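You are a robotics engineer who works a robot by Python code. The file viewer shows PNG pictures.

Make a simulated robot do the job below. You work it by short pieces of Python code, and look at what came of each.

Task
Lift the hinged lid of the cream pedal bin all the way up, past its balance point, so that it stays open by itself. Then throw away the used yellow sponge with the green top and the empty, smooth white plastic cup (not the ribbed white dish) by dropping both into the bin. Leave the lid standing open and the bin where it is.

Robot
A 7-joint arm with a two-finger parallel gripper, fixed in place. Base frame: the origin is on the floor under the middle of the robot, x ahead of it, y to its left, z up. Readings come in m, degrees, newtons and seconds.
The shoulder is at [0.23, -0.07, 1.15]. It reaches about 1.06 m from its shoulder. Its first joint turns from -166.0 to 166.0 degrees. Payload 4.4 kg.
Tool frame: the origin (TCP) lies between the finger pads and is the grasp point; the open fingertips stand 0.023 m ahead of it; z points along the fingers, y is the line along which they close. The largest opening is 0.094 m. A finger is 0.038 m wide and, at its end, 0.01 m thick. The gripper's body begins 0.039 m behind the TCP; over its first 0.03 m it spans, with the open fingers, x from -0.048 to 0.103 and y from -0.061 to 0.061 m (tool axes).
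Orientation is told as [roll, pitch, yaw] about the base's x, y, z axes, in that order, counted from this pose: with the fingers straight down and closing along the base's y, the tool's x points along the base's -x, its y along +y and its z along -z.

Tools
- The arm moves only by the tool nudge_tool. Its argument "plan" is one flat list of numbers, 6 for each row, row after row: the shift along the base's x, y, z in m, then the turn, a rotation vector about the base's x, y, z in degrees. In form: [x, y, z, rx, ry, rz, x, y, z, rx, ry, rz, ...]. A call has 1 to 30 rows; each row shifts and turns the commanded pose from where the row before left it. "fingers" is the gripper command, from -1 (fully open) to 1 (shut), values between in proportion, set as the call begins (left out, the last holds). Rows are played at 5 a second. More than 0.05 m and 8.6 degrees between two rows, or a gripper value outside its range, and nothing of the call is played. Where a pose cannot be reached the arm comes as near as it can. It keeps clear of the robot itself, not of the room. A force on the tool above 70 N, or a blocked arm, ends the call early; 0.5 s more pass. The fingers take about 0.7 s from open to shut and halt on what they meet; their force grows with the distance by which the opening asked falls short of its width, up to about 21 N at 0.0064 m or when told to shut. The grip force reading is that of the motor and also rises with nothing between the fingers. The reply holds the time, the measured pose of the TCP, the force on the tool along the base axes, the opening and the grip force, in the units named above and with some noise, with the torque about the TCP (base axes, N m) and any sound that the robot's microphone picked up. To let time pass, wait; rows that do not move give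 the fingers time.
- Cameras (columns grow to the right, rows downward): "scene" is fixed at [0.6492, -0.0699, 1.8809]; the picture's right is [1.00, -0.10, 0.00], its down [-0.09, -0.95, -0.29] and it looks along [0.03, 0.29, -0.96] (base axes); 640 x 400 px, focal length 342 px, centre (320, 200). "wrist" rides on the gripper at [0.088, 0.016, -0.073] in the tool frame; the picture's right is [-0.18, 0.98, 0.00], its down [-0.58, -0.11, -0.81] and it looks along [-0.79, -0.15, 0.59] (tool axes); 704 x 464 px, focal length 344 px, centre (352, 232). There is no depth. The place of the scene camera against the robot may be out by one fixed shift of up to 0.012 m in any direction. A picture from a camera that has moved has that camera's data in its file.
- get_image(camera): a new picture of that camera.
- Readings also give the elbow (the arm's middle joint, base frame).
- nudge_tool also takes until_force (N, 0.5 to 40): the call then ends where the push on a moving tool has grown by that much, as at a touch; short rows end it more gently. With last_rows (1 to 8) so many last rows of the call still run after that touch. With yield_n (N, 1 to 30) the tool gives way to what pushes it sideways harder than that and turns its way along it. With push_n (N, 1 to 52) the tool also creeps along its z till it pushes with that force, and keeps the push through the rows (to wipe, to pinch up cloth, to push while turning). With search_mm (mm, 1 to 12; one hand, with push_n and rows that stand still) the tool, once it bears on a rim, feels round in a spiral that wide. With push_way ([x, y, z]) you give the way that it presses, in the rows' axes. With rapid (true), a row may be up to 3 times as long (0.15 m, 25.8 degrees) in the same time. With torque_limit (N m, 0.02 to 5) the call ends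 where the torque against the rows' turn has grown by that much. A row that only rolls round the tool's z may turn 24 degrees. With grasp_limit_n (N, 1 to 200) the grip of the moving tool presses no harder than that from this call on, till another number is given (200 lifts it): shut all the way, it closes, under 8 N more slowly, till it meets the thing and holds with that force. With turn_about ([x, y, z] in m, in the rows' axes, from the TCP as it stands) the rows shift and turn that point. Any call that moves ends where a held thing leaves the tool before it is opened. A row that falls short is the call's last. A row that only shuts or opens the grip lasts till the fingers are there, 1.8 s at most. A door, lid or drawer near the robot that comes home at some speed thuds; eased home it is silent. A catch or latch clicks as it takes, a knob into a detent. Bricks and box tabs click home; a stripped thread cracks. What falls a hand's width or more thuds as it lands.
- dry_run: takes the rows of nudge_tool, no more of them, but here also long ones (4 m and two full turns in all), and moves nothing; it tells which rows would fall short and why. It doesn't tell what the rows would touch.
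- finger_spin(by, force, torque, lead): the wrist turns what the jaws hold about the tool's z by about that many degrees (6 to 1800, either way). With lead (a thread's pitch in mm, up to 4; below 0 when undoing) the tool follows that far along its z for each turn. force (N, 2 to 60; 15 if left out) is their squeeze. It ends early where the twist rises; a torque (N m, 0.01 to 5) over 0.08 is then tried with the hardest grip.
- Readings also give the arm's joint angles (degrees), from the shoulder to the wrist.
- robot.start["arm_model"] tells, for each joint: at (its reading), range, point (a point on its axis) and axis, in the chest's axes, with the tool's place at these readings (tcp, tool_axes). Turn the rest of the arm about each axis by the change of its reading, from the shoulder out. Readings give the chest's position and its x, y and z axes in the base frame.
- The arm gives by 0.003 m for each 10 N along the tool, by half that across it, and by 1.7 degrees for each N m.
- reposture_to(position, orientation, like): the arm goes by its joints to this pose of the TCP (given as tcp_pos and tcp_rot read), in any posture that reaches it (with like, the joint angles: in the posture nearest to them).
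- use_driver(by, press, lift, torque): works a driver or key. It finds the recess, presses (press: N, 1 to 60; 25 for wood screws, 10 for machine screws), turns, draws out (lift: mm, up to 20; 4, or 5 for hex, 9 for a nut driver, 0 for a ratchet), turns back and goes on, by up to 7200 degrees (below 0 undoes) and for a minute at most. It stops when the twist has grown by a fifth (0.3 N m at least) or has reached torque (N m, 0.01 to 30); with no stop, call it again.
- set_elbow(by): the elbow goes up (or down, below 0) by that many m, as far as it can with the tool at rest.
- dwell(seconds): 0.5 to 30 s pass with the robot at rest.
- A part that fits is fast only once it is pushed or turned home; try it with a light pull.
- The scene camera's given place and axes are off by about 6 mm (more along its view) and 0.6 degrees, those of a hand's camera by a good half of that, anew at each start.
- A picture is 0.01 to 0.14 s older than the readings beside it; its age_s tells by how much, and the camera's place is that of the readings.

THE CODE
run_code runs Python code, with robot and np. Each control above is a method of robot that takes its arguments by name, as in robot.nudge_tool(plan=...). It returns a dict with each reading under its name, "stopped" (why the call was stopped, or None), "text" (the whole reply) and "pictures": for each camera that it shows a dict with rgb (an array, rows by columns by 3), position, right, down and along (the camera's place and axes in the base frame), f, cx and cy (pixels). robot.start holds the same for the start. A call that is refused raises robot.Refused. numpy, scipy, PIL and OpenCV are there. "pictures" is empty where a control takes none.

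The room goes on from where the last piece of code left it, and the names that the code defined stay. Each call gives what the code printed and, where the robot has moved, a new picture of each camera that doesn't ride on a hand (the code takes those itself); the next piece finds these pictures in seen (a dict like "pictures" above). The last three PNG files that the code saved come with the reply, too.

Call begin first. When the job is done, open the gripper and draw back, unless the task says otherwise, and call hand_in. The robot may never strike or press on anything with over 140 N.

Request:
begin()

```text
The code runs in /workdir/runs/start0.
time: 0.0
tcp_pos: [0.4213, 0.4052, 1.2838]
tcp_rot: [0.0, 0.1, 0.1]
force: [1.0, 0.1, -0.2]
wrist_torque: [-0.01, -0.01, 0.01]
width: 0.0941
grip_force: 0.0
joint angles: [-67.9, 9.9, 0.3, 105.7, -0.1, 64.4, 68.2]
elbow: [0.2726, 0.0391, 1.6037]
chest position: [0.2303, 0.001, 1.15]
chest axes: [[1.0, -0.0002, -0.001], [0.0002, 1.0, -0.0004], [0.001, 0.0004, 1.0]]
at 0 s; pictures: scene
```

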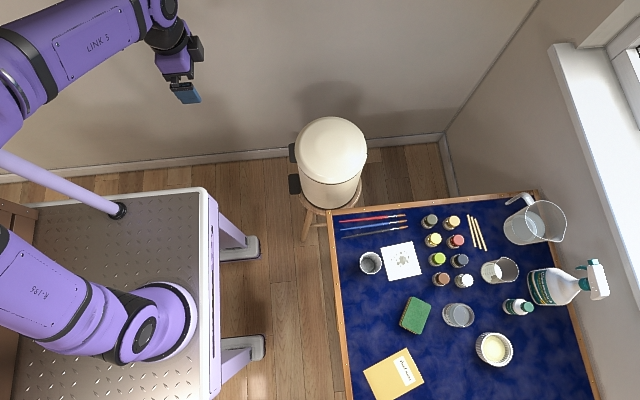

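```python
from PIL import Image
import json
print({k:v for k,v in robot.start.items() if k not in('pictures','text')})
p=robot.start['pictures']
for c in p:
    print(c,{k:v for k,v in p[c].items() if k!='rgb'})
s=p['scene']['rgb']
Image.fromarray(s).crop((260,90,440,270)).resize((1080,1080),Image.BICUBIC).save('a.png')
Image.fromarray(s).crop((320,180,640,400)).resize((1280,880),Image.BICUBIC).save('b.png')
w=robot.get_image(camera='wrist')
print(w.keys())
Image.fromarray(w['pictures']['wrist']['rgb']).save('c.png')
```

```text
{'stopped': None, 'time': 0.0, 'tcp_pos': [0.4213, 0.4052, 1.2838], 'tcp_rot': [0.0, 0.1, 0.1], 'force': [1.0, 0.1, -0.2], 'wrist_torque': [-0.01, -0.01, 0.01], 'width': 0.0941, 'grip_force': 0.0, 'joint angles': [-67.9, 9.9, 0.3, 105.7, -0.1, 64.4, 68.2], 'elbow': [0.2726, 0.0391, 1.6037], 'chest position': [0.2303, 0.001, 1.15], 'chest axes': [[1.0, -0.0002, -0.001], [0.0002, 1.0, -0.0004], [0.001, 0.0004, 1.0]], 'arm_model': {'at': [-67.86, 9.87, 0.32, 105.69, -0.06, 64.44, 68.21], 'range': [[-164.0, 164.0], [-84.0, 118.0], [-147.0, 147.0], [2.0, 147.0], [-164.0, 164.0], [-115.0, 115.0], [-172.0, 172.0]], 'point': [[-0.001, -0.0704, -0.1595], [-0.0011, -0.0704, 0.0005], [0.0078, -0.0483, 0.1384], [0.0439, 0.0417, 0.4529], [0.095, 0.1693, 0.4337], [0.1893, 0.405, 0.3125], [0.1894, 0.405, 0.2425]], 'axis': [[0.001, 0.0004, -1.0], [-0.9263, 0.3768, -0.0008], [0.0636, 0.1584, 0.9853], [-0.9283, 0.3718, 0.0002], [0.3354, 0.8378, -0.4308], [-0.9285, 0.3713, -0.0008], [0.001, 0.0004, -1.0]], 'slides': [False, False, False, False, False, False, False], 'tcp': [0.1895, 0.405, 0.1355], 'tool_axes': [[-1.0, 0.0002, -0.001], [0.0002, 1.0, 0.0004], [0.001, 0.0004, -1.0]]}}
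scene {'position': array([ 0.6492, -0.0699,  1.8809]), 'right': array([ 0.9954, -0.096 ,  0.    ]), 'down': array([-0.092 , -0.9534, -0.2874]), 'along': array([ 0.0276,  0.2861, -0.9578]), 'f': 342.0, 'cx': 320.0, 'cy': 200.0, 'age_s': 0.119}
wrist {'position': array([0.3356, 0.4223, 1.3558]), 'right': array([ 1.847e-01,  9.828e-01, -7.000e-04]), 'down': array([ 0.583 , -0.1089,  0.8051]), 'along': array([ 0.7912, -0.1491, -0.5931]), 'f': 344.2, 'cx': 352.0, 'cy': 232.0, 'age_s': 0.024}
dict_keys(['stopped', 'text', 'taken', 'pictures'])
at 0 s; pictures: a.png, b.png, c.png
```

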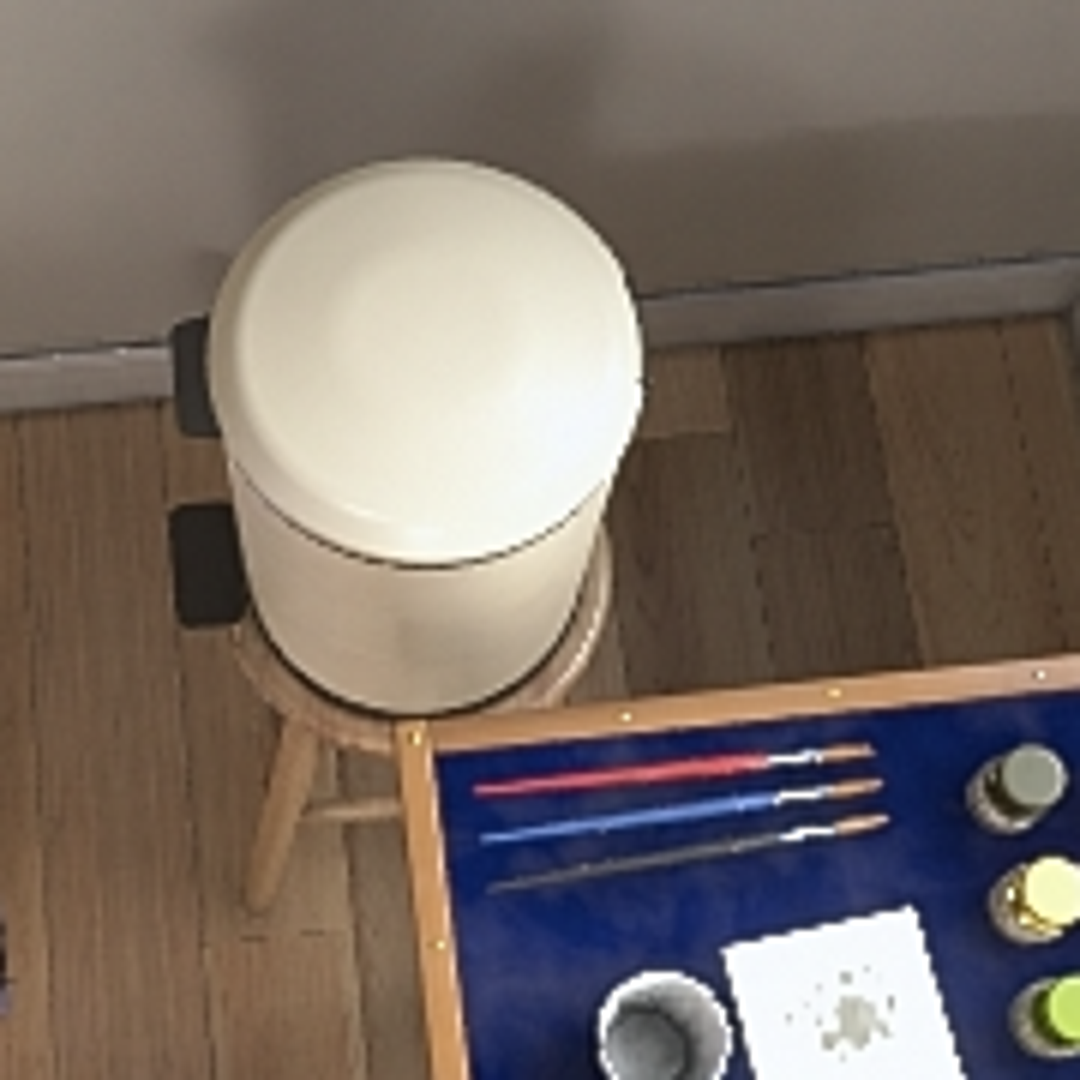

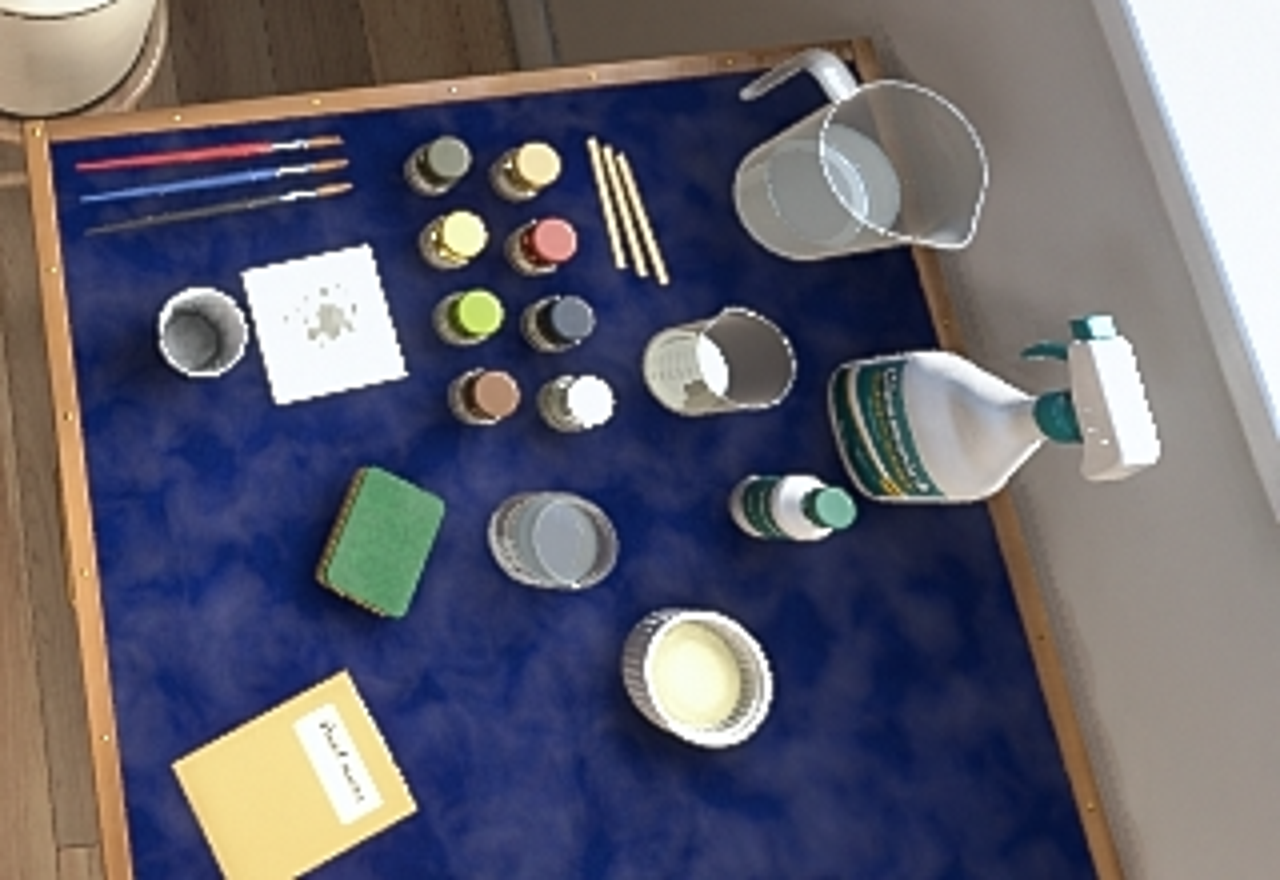

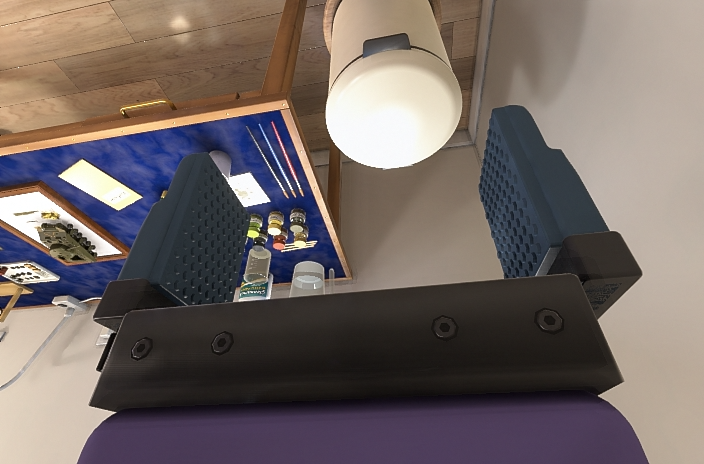

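```python
from scipy.spatial.transform import Rotation as Rot
import cv2
def ray(c,u,v):
    d=np.array(c['along'])+np.array(c['right'])*(u-c['cx'])/c['f']+np.array(c['down'])*(v-c['cy'])/c['f']
    return np.array(c['position']),d/np.linalg.norm(d)
def onz(c,u,v,z):
    o,d=ray(c,u,v); return o+d*(z-o[2])/d[2]
def tri(*obs):
    A=np.zeros((3,3));b=np.zeros(3);rs=[]
    for c,u,v in obs:
        o,d=ray(c,u,v);M=np.eye(3)-np.outer(d,d);A+=M;b+=M@o;rs.append((o,M))
    x=np.linalg.solve(A,b)
    return x,[float(np.linalg.norm(M@(x-o))) for o,M in rs]
def proj(c,P):
    P=np.asarray(P,float)-c['position']
    z=P@c['along']
    return np.stack([c['cx']+c['f']*(P@c['right'])/z,c['cy']+c['f']*(P@c['down'])/z],-1)
def crop(c,box,k,name):
    im=Image.fromarray(c['rgb']).crop(box); im.resize((im.width*k,im.height*k),Image.BICUBIC).save(name)
np.set_printoptions(precision=4,suppress=True)
S0=p['scene'];W0=w['pictures']['wrist']
crop(W0,(300,0,500,200),5,'a.png')
crop(W0,(150,80,370,310),5,'b.png')
print(tri((S0,329,213),(W0,287,101)))
print(tri((S0,291,153),(W0,385,37)))
print(tri((S0,331,148),(W0,394,112)))
print(tri((S0,340,221.7),(W0,273,122)))
```

```text
(array([0.707 , 0.2211, 0.7343]), [0.0024322641204932265, 0.002432264120493653])
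(array([0.5943, 0.429 , 0.7958]), [0.004274740267699652, 0.004274740267699754])
(array([0.7329, 0.4327, 0.7946]), [0.006447291494124385, 0.006447291494124547])
(array([0.7392, 0.1824, 0.7504]), [0.0035802550898232422, 0.0035802550898231963])
at 0 s; pictures: a.png, b.png
```

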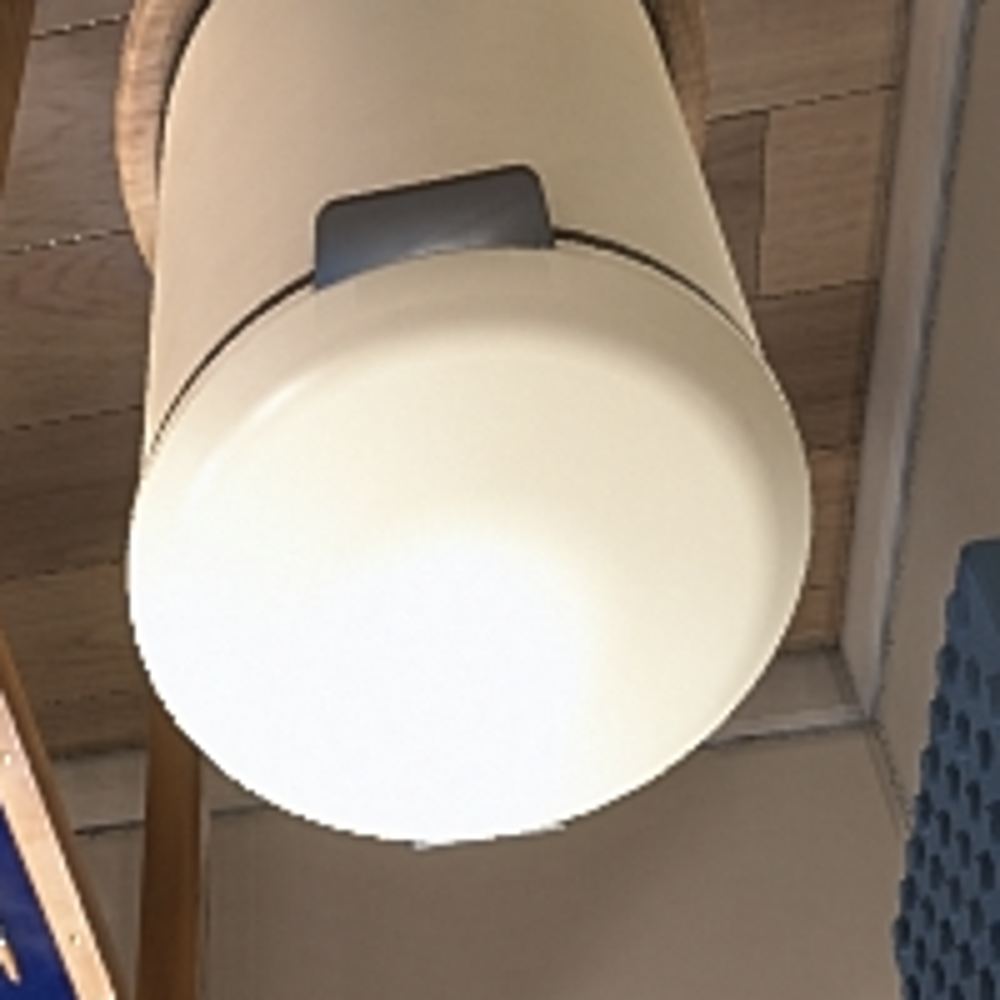

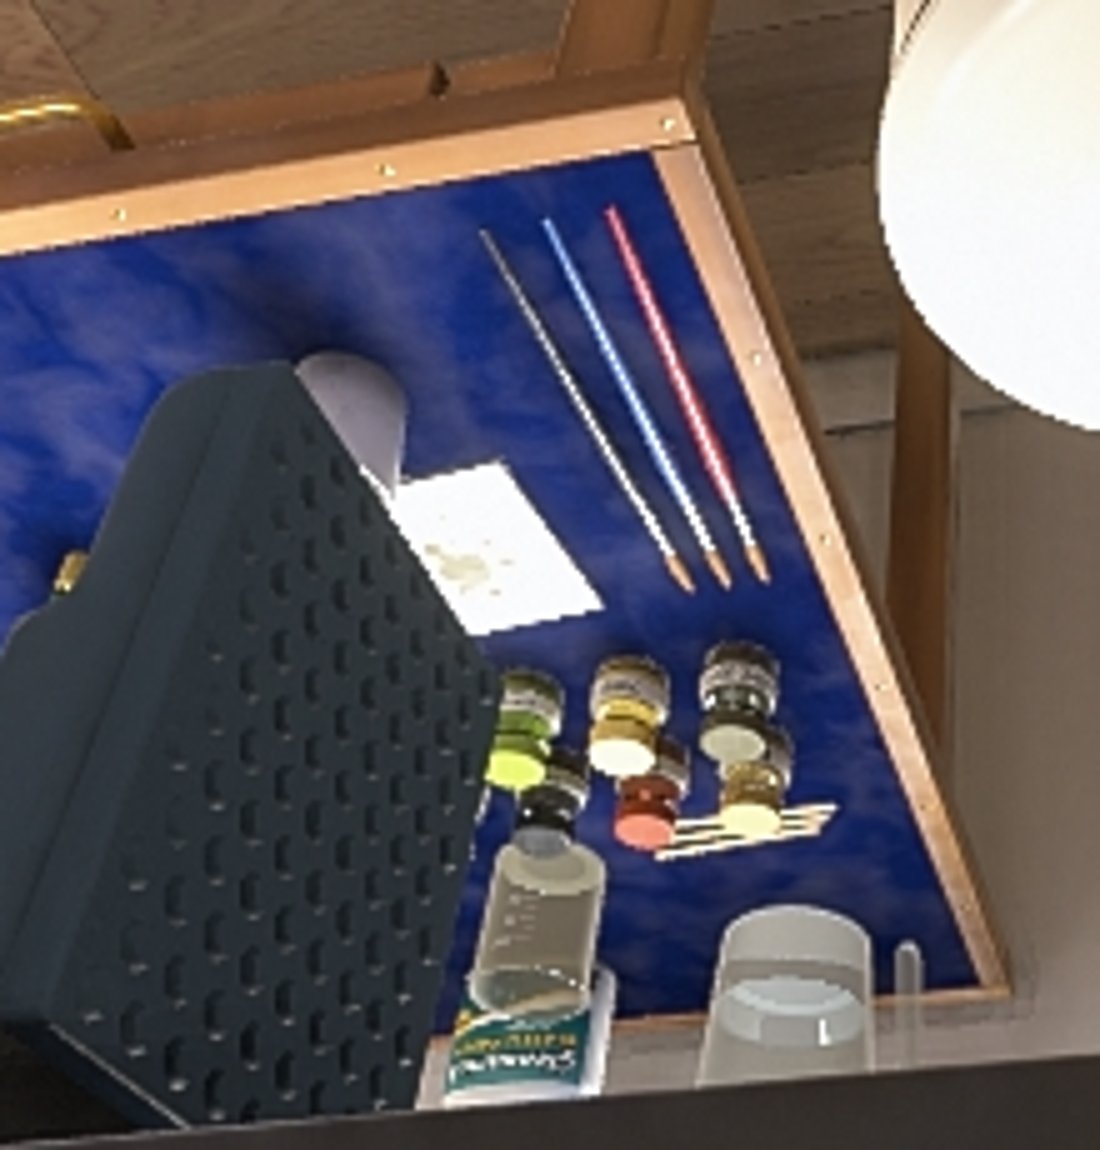

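```python
R0=np.diag([-1.,1,-1])
def rpy2R(r): return Rot.from_euler('xyz',r,degrees=True).as_matrix()@R0
def R2rpy(R): return Rot.from_matrix(R@R0.T).as_euler('xyz',degrees=True)
last=robot.start
def pose(): return np.array(last['tcp_pos']),rpy2R(last['tcp_rot'])
def rows_to(P,R,frm=None,step=0.03,ang=6):
    p0,r0=frm if frm is not None else pose()
    d=np.asarray(P,float)-p0; rv=Rot.from_matrix(R@r0.T).as_rotvec(degrees=True)
    n=int(max(1,np.ceil(np.linalg.norm(d)/step),np.ceil(np.linalg.norm(rv)/ang)))
    return [list(d/n)+list(rv/n)]*n
def show(r):
    print({k:r.get(k) for k in('stopped','time','tcp_pos','tcp_rot','force','wrist_torque','width','grip_force','joint angles','elbow')})
    for l in r['text'].split('\n'):
        if not any(l.startswith(k) for k in('time','tcp_','force:','wrist_t','width','grip_f','joint a','elbow','chest')): print('  >',l)
def play(rows,quiet=False,**kw):
    global last
    for i in range(0,len(rows),30):
        r=robot.nudge_tool(plan=[float(x) for row in rows[i:i+30] for x in row],**kw); last=r
        if r['stopped']: break
    if not quiet or r['stopped']: show(r)
    return r
def go(P,R=None,step=0.03,ang=6,**kw):
    if R is None: R=pose()[1]
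    return play(rows_to(P,R,step=step,ang=ang),**kw)
def dry(rows):
    r=robot.dry_run(plan=[float(x) for row in rows for x in row]); print(r['text'])
def wimg(name=None,flip=False):
    c=robot.get_image(camera='wrist')['pictures']['wrist']
    if name:
        im=Image.fromarray(c['rgb']); im=im.resize((im.width*2,im.height*2),Image.BICUBIC)
        (im.rotate(180) if flip else im).save(name)
    return c
def simg(): return robot.get_image(camera='scene')['pictures']['scene']
print('wall',onz(S0,200,166,0),onz(S0,430,143,0))
print('wall w',onz(W0,473,60,0),onz(W0,468,130,0))
for z in(0.8,0.85,0.9): print('cart',onz(S0,207,188,z),onz(S0,210,390,z),onz(S0,118,210,z))
go([0.45,0.43,1.08],rpy2R([0,0,0]))
W1=wimg('a.png')
go([0.50,0.43,0.93],rpy2R([0,0,0]))
W2=wimg('b.png')
```

```text
wall [0.0166 0.7692 0.    ] [1.3998 0.7862 0.    ]
wall w [1.1047 0.7638 0.    ] [1.4449 0.7717 0.    ]
cart [0.3093 0.3307 0.8   ] [ 0.3168 -0.2756  0.8   ] [0.0193 0.2824 0.8   ]
cart [0.325  0.3122 0.85  ] [ 0.3322 -0.2661  0.85  ] [0.0485 0.2661 0.85  ]
cart [0.3407 0.2937 0.9   ] [ 0.3475 -0.2566  0.9   ] [0.0776 0.2498 0.9   ]
{'stopped': None, 'time': 2.4, 'tcp_pos': [0.4506, 0.4295, 1.0806], 'tcp_rot': [0.0, 0.1, 0.1], 'force': [-0.7, -0.5, 0.0], 'wrist_torque': [0.01, 0.01, 0.06], 'width': 0.0941, 'grip_force': 0.0, 'joint angles': [-65.7, 26.6, 0.7, 113.2, -0.5, 40.2, 66.7], 'elbow': [0.3301, 0.1563, 1.551]}
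  > joints allow a turn about the tool's z of: [120.0, -290.0]
{'stopped': None, 'time': 4.1, 'tcp_pos': [0.4975, 0.4314, 0.9312], 'tcp_rot': [-0.1, 0.2, 0.1], 'force': [-0.1, 0.4, -0.3], 'wrist_torque': [0.0, 0.0, 0.0], 'width': 0.0941, 'grip_force': 0.1, 'joint angles': [-61.5, 43.1, 0.5, 111.0, -0.7, 26.0, 62.5], 'elbow': [0.3977, 0.2363, 1.4597]}
  > joints allow a turn about the tool's z of: [160.0, -290.0]
at 4 s; pictures: scene, a.png, b.png
```

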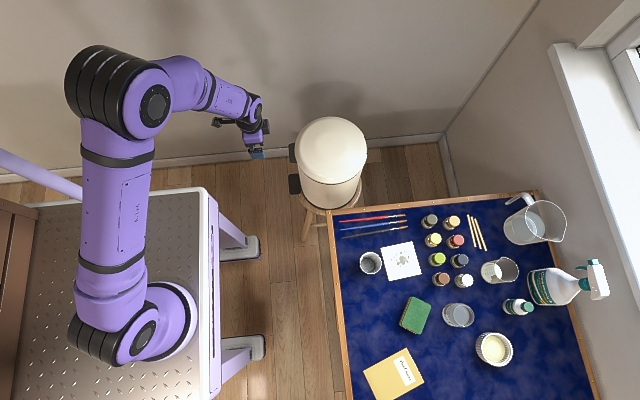

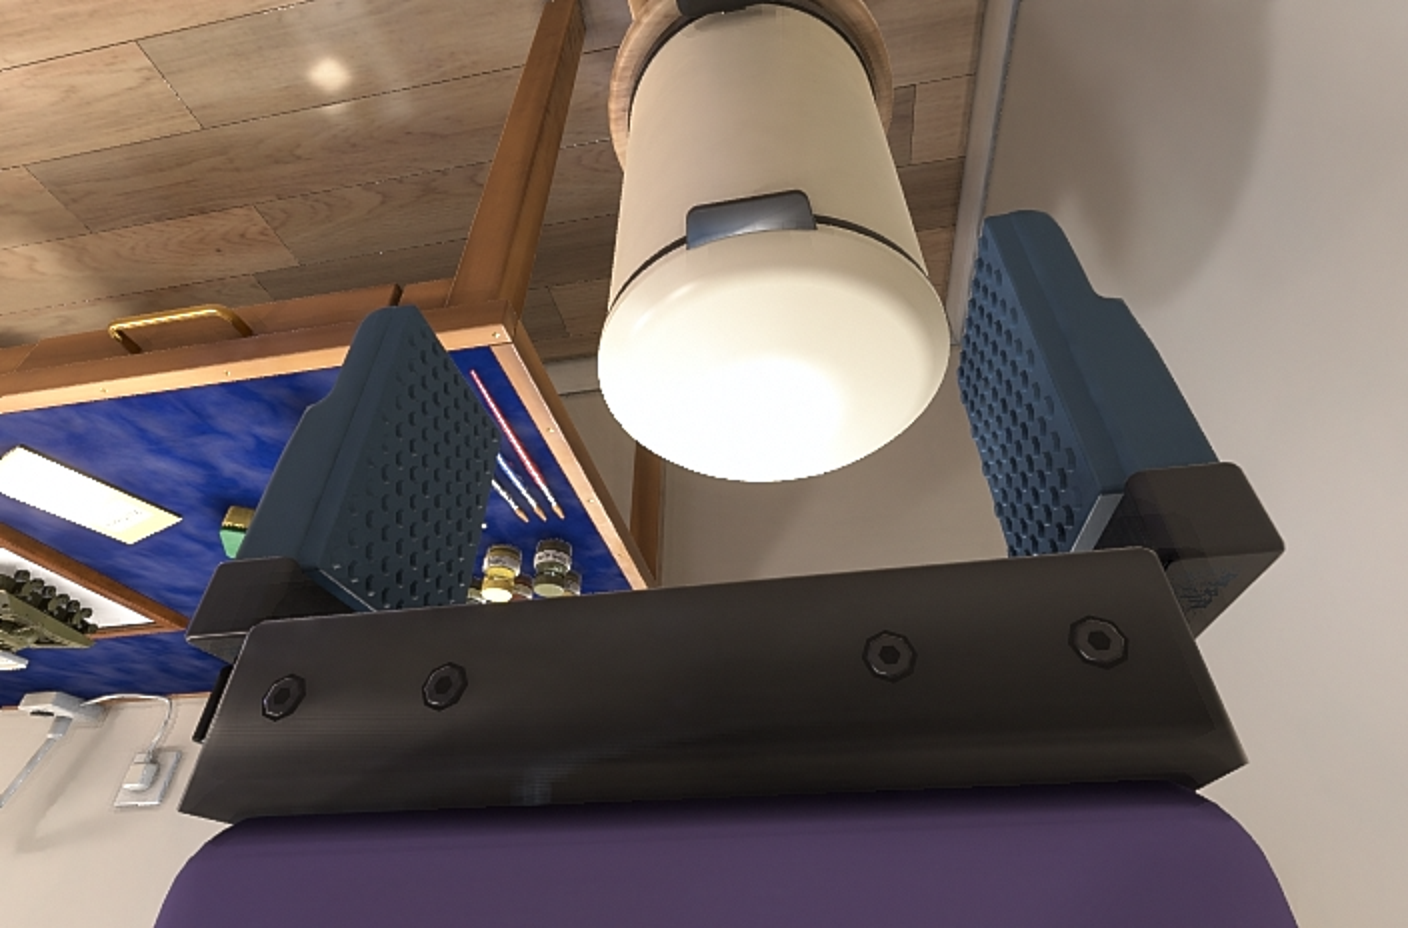

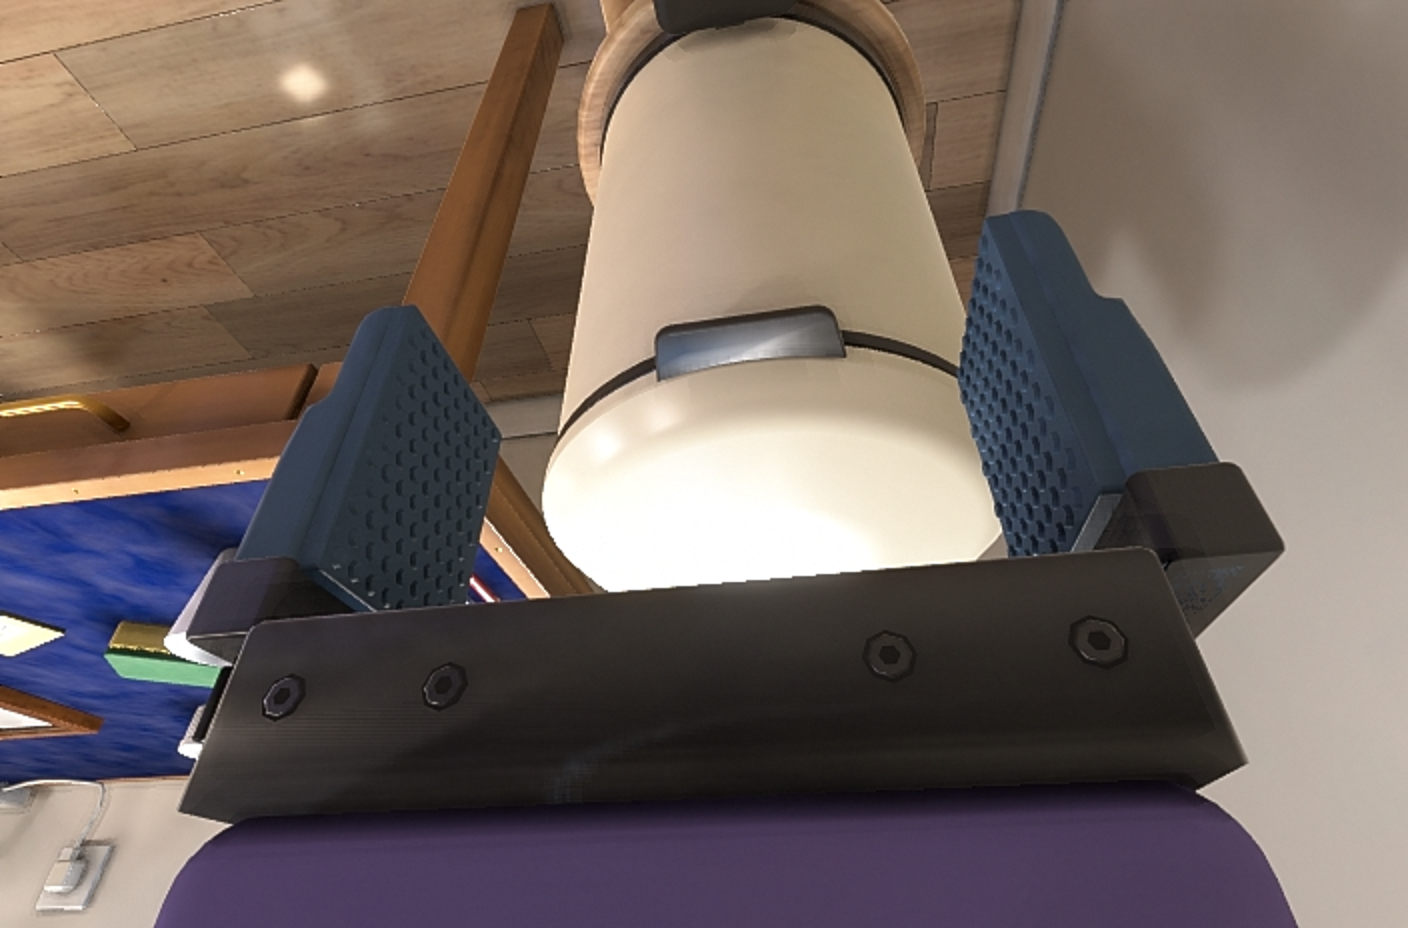

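```python
print(tri((W0,363.2,57.6),(W1,344,124.5),(W2,330,190)))
print(tri((W0,411.2,49.4),(W1,408.5,114.5),(W2,423,178.5)))
print(tri((W0,363.6,41),(W1,344.5,104.5),(W2,329,164.5)))
print(tri((W0,407.2,33.4),(W1,402.5,95),(W2,415.5,153)))
go([0.55,0.35,1.08],rpy2R([0,0,20]),quiet=True)
rows=rows_to([0.85,0.22,1.0],rpy2R([-15,0,0])@np.eye(3))
Rv=Rot.from_euler('x',-10,degrees=True).as_matrix()@rpy2R([0,0,90])
dry(rows_to([0.85,0.22,1.0],Rv))
```

```text
(array([0.6116, 0.3898, 0.8073]), [0.0017134866675391268, 0.0005029346182820973, 0.001683174078421534])
(array([0.6109, 0.4655, 0.8092]), [0.0015274038387005754, 0.00038783925142015397, 0.0012098842879067137])
(array([0.5893, 0.3944, 0.8015]), [0.001958939324691456, 0.0005636405257974493, 0.001444018026634378])
(array([0.5884, 0.4609, 0.804 ]), [0.0013580615780118472, 9.861255154309502e-05, 0.00134643814257147])
every row is in reach
at 6 s; pictures: scene
```

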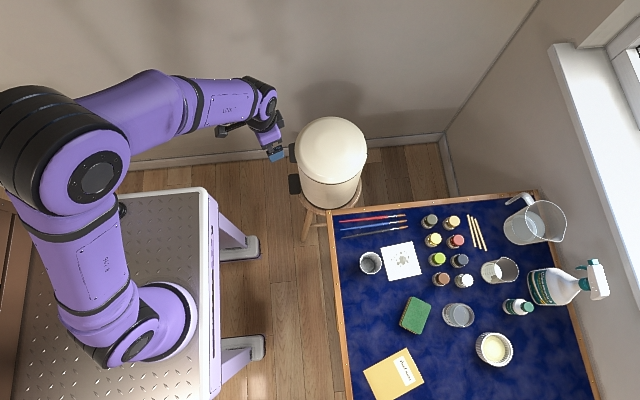

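```python
Rv=Rot.from_euler('x',10,degrees=True).as_matrix()@rpy2R([0,0,90])
go([0.75,0.26,1.05],Rv)
W3=wimg('a.png')
go([0.90,0.28,0.95],Rot.from_euler('z',20,degrees=True).as_matrix()@Rv)
W4=wimg('b.png')
```

```text
{'stopped': None, 'time': 8.4, 'tcp_pos': [0.7523, 0.2567, 1.0489], 'tcp_rot': [0.0, -10.4, 90.3], 'force': [0.7, 0.6, -0.5], 'wrist_torque': [-0.01, -0.02, 0.03], 'width': 0.0941, 'grip_force': 0.1, 'joint angles': [-7.3, 37.8, 30.2, 105.1, -15.4, 36.5, -47.2], 'elbow': [0.5415, -0.0084, 1.4937]}
  > joints allow a turn about the tool's z of: [280.0, -160.0]
{'stopped': None, 'time': 10.1, 'tcp_pos': [0.8989, 0.282, 0.9514], 'tcp_rot': [0.3, -10.0, 109.9], 'force': [0.4, 0.0, -0.6], 'wrist_torque': [-0.02, -0.01, -0.01], 'width': 0.0941, 'grip_force': 0.1, 'joint angles': [-8.0, 61.3, 31.8, 74.4, -23.1, 50.1, -70.3], 'elbow': [0.6489, 0.0123, 1.3441]}
  > joints allow a turn about the tool's z of: [290.0, -120.0]
at 10 s; pictures: scene, a.png, b.png
```

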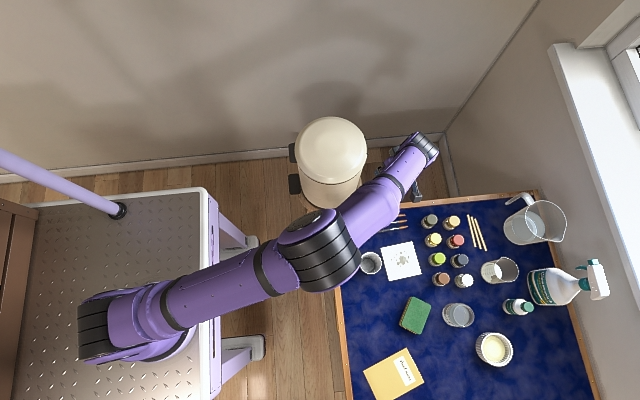

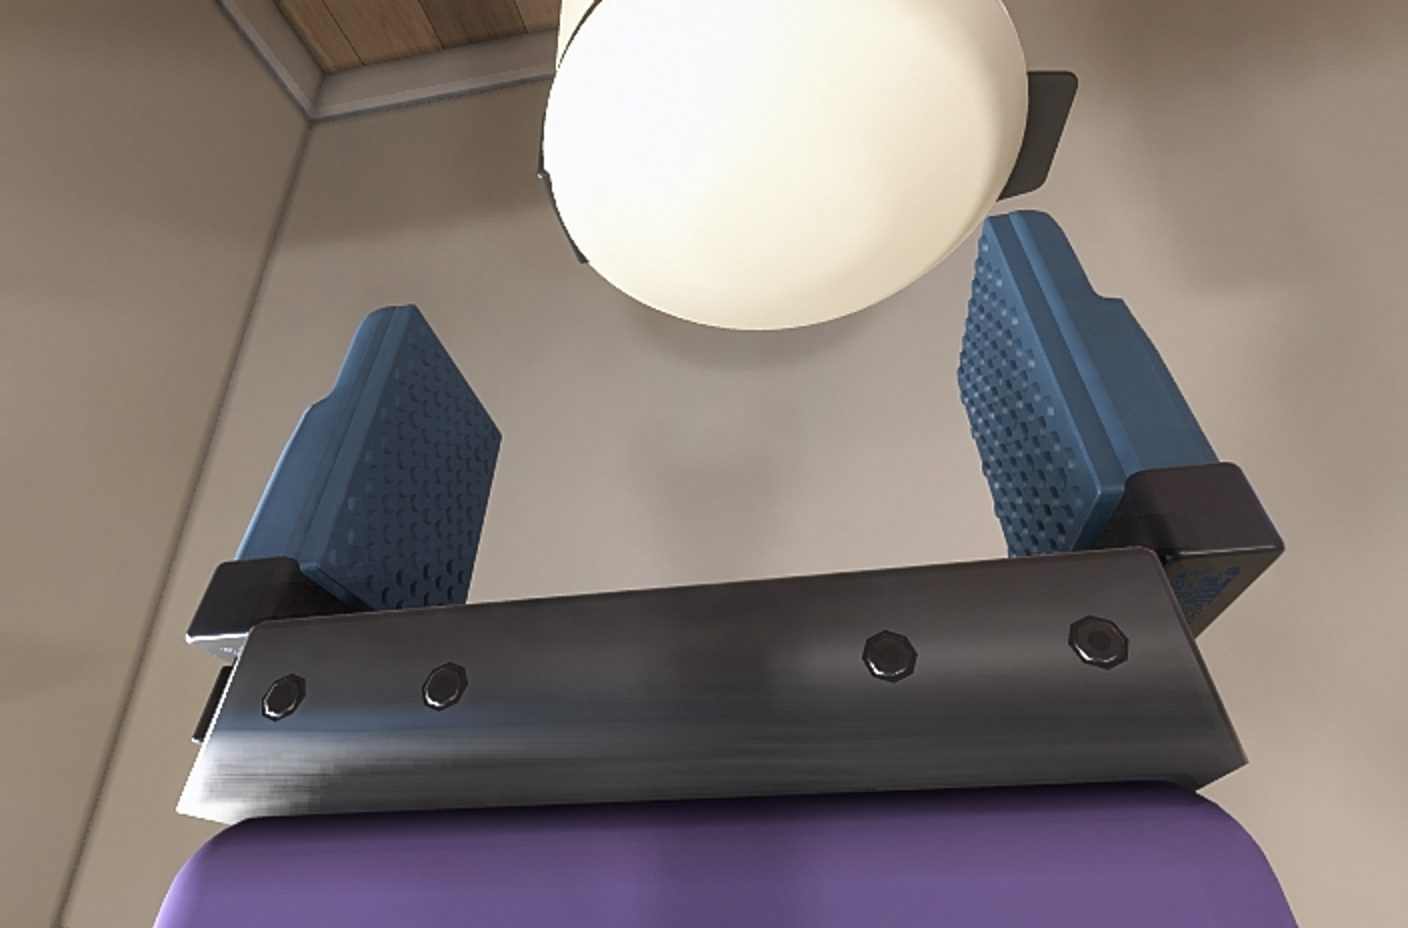

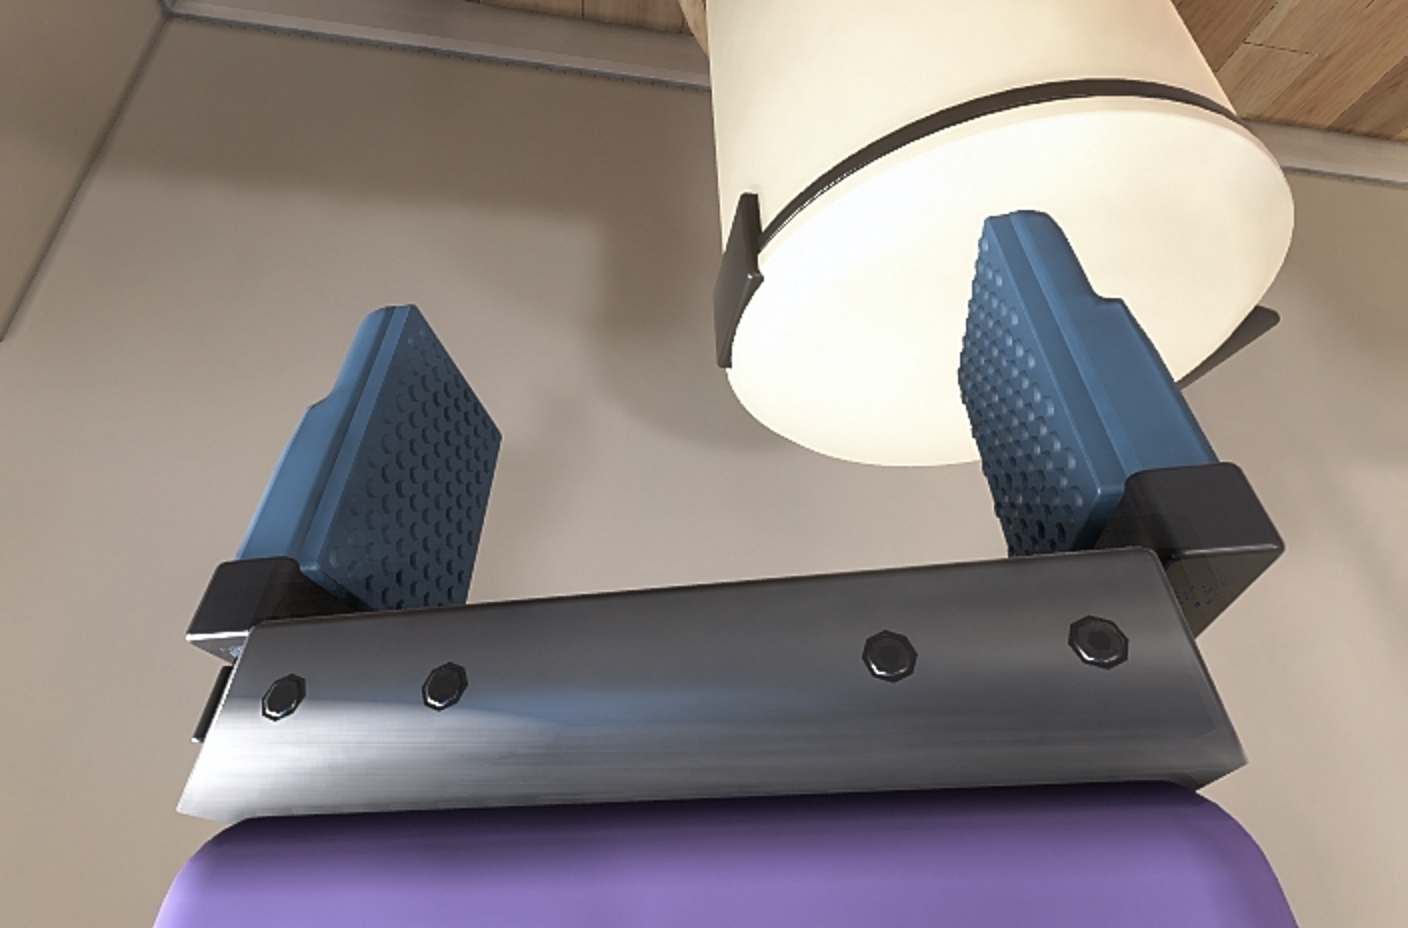

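```python
print('hinge near',tri((W3,539/2,176/2),(W4,751/2,277/2)))
print('hinge far',tri((W3,583/2,263/2),(W4,719/2,366/2)))
print('hinge near+W0',tri((W3,539/2,176/2),(W4,751/2,277/2),(W0,300+415/5,848/5)))
print('hinge far+W0',tri((W3,583/2,263/2),(W4,719/2,366/2),(W0,300+565/5,826/5)))
print('tab near',tri((W3,1077/2,74/2),(W4,1279/2,316/2),(W1,344.5,104.5),(W2,329,164.5)))
print('tab far',tri((W3,1042/2,186/2),(W1,402.5,95),(W2,415.5,153)))
print('tab in near',tri((W3,1028/2,72/2),(W1,344,124.5),(W2,330,190)))
print('tab in far',tri((W3,998/2,200/2),(W1,408.5,114.5),(W2,423,178.5)))
crop(W4,(330,70,430,200),8,'a.png')
crop(W2,(300,130,450,220),8,'b.png')
```

```text
hinge near (array([0.8563, 0.3973, 0.8112]), [0.00025443652041385586, 0.00025443652041394103])
hinge far (array([0.8566, 0.4669, 0.8078]), [0.0002112222176204469, 0.00021122221762036352])
hinge near+W0 (array([0.8552, 0.3944, 0.8124]), [0.001807171234272121, 0.0018189026697146482, 0.0032664048905014817])
hinge far+W0 (array([0.8551, 0.4589, 0.8122]), [0.002793647208071751, 0.0030821774763024642, 0.0041271322508748395])
tab near (array([0.59  , 0.3974, 0.8033]), [0.00171324393243412, 0.0030258374931854157, 0.002771796739528542, 0.0019214165886401993])
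tab far (array([0.5891, 0.4625, 0.8046]), [0.0025931105941088455, 0.0018046007371020014, 0.0010092618977939945])
tab in near (array([0.6141, 0.3905, 0.8057]), [0.001269939860790946, 0.0014314389542197318, 0.0003989528866910521])
tab in far (array([0.6131, 0.4668, 0.8074]), [0.0011204732876040231, 0.0009967209822388469, 0.00033247364536856687])
at 10 s; pictures: a.png, b.png
```

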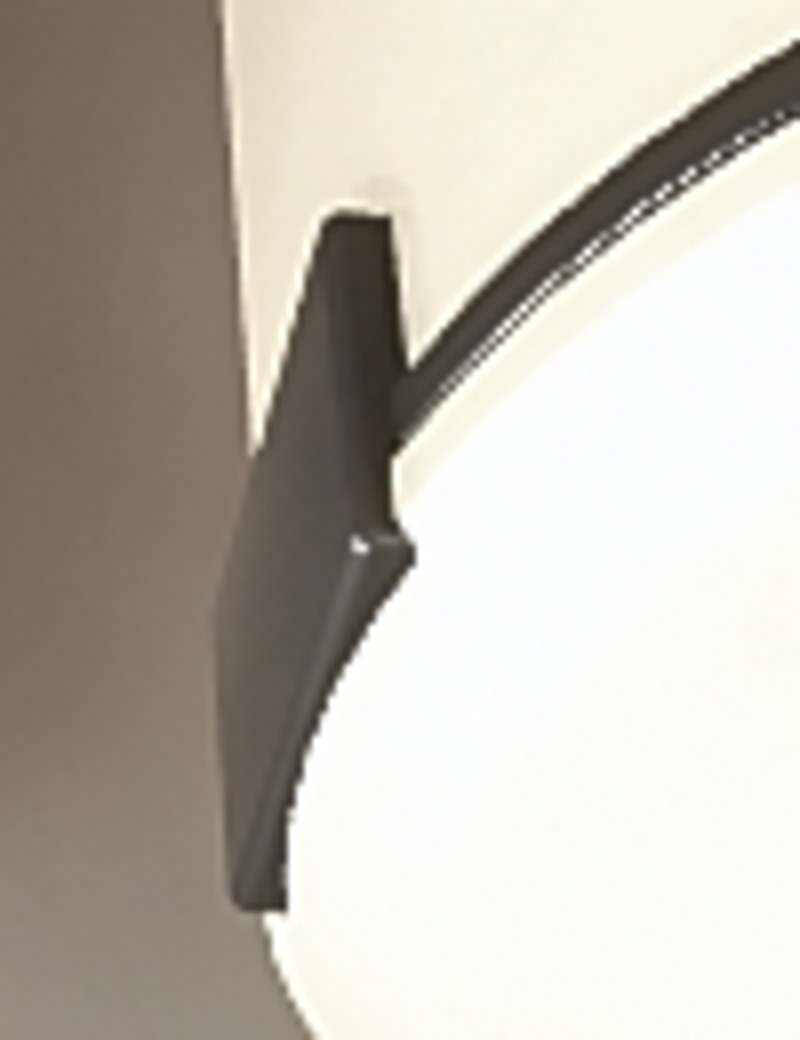

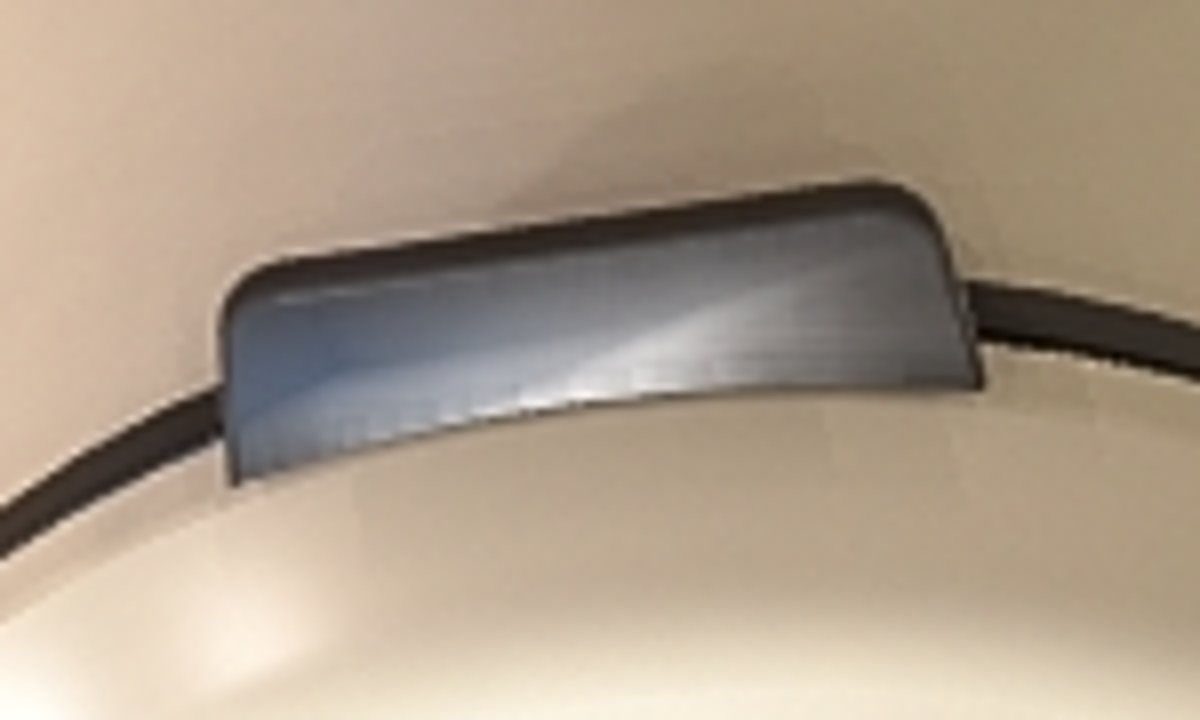

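```python
go([0.78,0.28,1.08],rpy2R([0,0,90]),quiet=True)
def Ry(a): return Rot.from_euler('y',a,degrees=True).as_matrix()
def Rx(a): return Rot.from_euler('x',a,degrees=True).as_matrix()
def Rz(a): return Rot.from_euler('z',a,degrees=True).as_matrix()
H=np.array([0.853,0.430,0.803])
def path(ps,frm=None,step=0.03,ang=6):
    rows=[];f=frm if frm is not None else pose()
    for P,R in ps:
        rows+=rows_to(P,R,f,step,ang); f=(np.asarray(P,float),R)
    return rows
for yaw in (90,-90):
    Rh=Ry(-90)@rpy2R([0,0,yaw])
    print(yaw,Rh)
    ps=[([0.55,0.43,1.08],rpy2R([0,0,0 if yaw<0 else 90])),([0.55,0.43,1.0],Ry(-45)@rpy2R([0,0,yaw])),([0.54,0.43,0.90],Rh),([0.54,0.43,0.804],Rh),([0.579,0.43,0.804],Rh)]
    for a in range(10,121,10): ps.append((H+Ry(a)@np.array([-0.274,0,0.001]),Ry(a)@Rh))
    rows=path(ps,step=1,ang=180)
    dry(rows)
```

```text
90 [[-0. -0.  1.]
 [-1.  0.  0.]
 [-0. -1. -0.]]
would fall short: row 16, 17 (row 16: the arm is stretched; short by 0.034 m and 7.0 degrees; no clear posture reaches the last pose from here)
-90 [[-0.  0.  1.]
 [ 1.  0.  0.]
 [-0.  1. -0.]]
would fall short: row 2, 3, 4, 5, 6, 7, 8, 9, 10, 16, 17 (row 2: the arm would meet the robot's body; short by 0.026 m and 33.0 degrees; no clear posture reaches the last pose from here)
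at 12 s; pictures: scene
```

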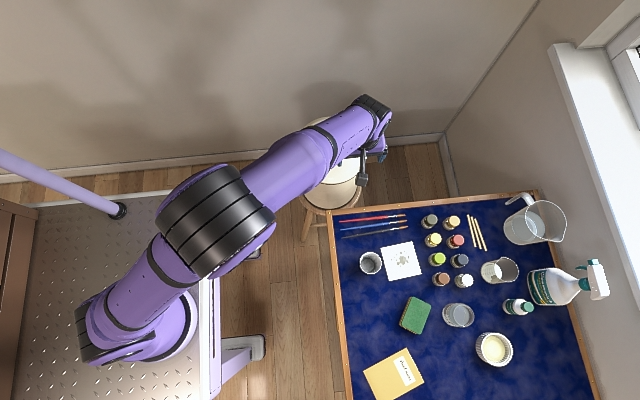

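```python
Rh=Ry(-90)@rpy2R([0,0,90])
play(path([([0.55,0.43,1.08],rpy2R([0,0,90])),([0.55,0.43,1.0],Ry(-45)@rpy2R([0,0,90])),([0.54,0.43,0.90],Rh)]))
W5=wimg('a.png')
```

```text
{'stopped': None, 'time': 17.5, 'tcp_pos': [0.5373, 0.4291, 0.8988], 'tcp_rot': [-89.9, 0.0, 89.9], 'force': [0.1, 0.5, -0.2], 'wrist_torque': [0.0, -0.01, 0.02], 'width': 0.0941, 'grip_force': 0.1, 'joint angles': [-97.1, 69.4, -25.4, 110.5, -91.6, 66.2, 88.9], 'elbow': [0.1915, 0.3804, 1.2766]}
  > joints allow a turn about the tool's z of: [80.0, -260.0]
at 17 s; pictures: scene, a.png
```

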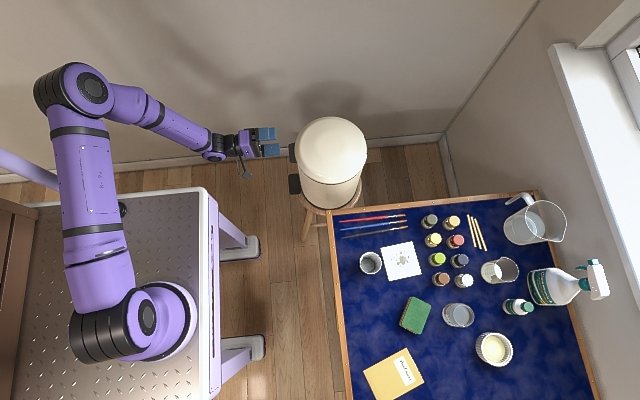

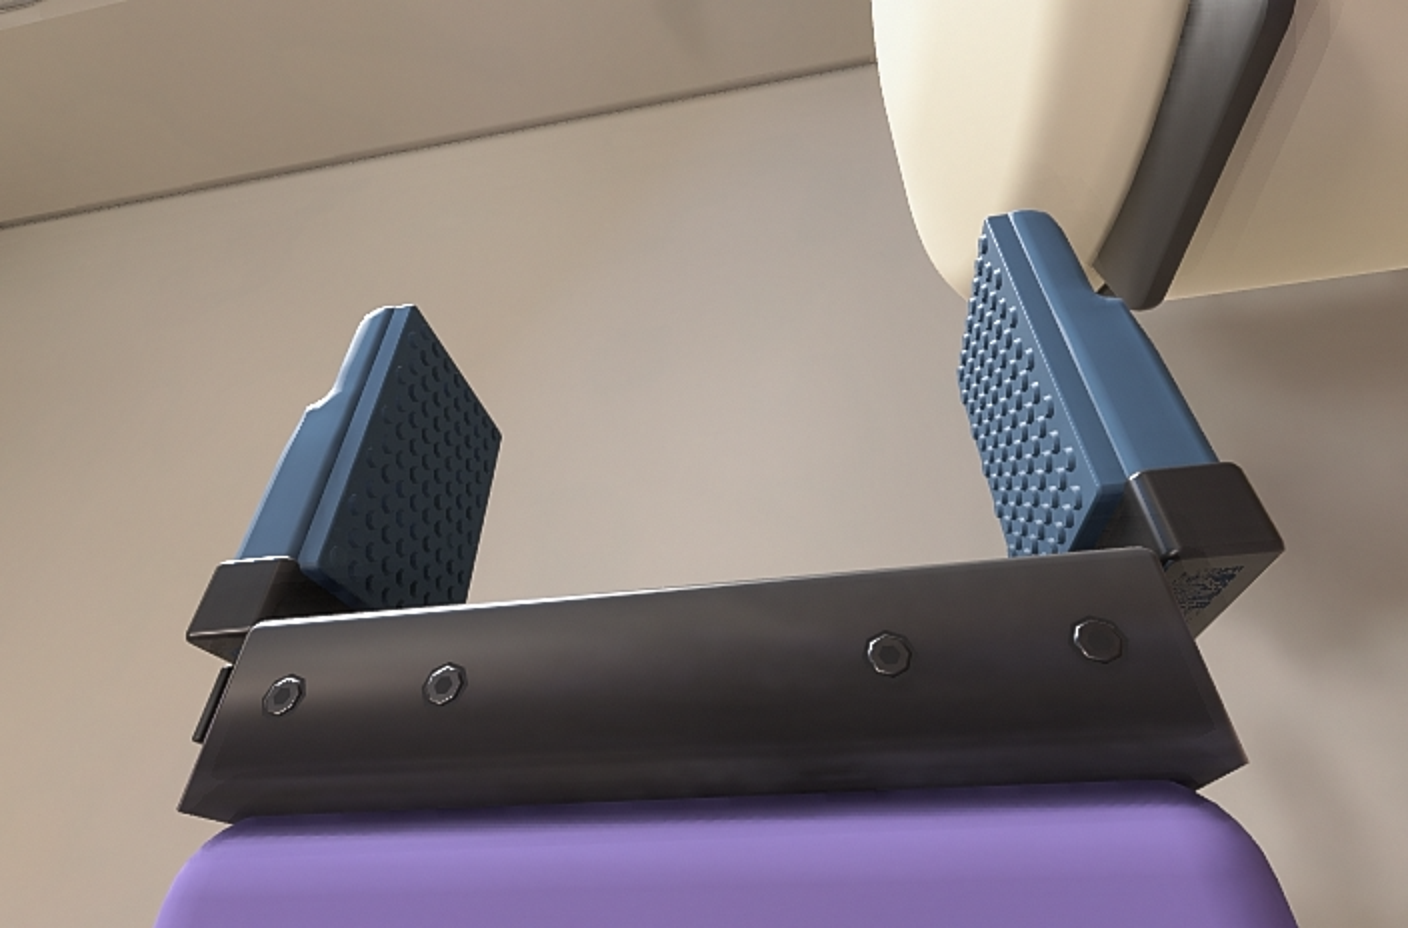

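```python
go([0.545,0.429,0.804],Rh,step=0.015)
W6=wimg('a.png')
for P in ([0.588,0.395,0.8065],[0.588,0.463,0.8065],[0.588,0.395,0.8015],[0.588,0.463,0.8015],[0.613,0.39,0.807],[0.613,0.467,0.807]): print(P,proj(W6,P)*2)
```

```text
{'stopped': None, 'time': 19.2, 'tcp_pos': [0.546, 0.4283, 0.8054], 'tcp_rot': [-89.9, 0.0, 89.9], 'force': [0.5, -0.2, -1.0], 'wrist_torque': [-0.01, 0.01, -0.01], 'width': 0.0941, 'grip_force': 0.1, 'joint angles': [-94.4, 80.4, -22.9, 101.9, -90.1, 67.4, 91.5], 'elbow': [0.2112, 0.3969, 1.1898]}
  > joints allow a turn about the tool's z of: [80.0, -260.0]
[0.588, 0.395, 0.8065] [657.39   106.1257]
[0.588, 0.463, 0.8065] [724.2139 385.9423]
[0.588, 0.395, 0.8015] [687.3628 100.3467]
[0.588, 0.463, 0.8015] [744.7353 383.2778]
[0.613, 0.39, 0.807] [653.2074   9.622 ]
[0.613, 0.467, 0.807] [722.8447 327.3392]
at 19 s; pictures: scene, a.png
```

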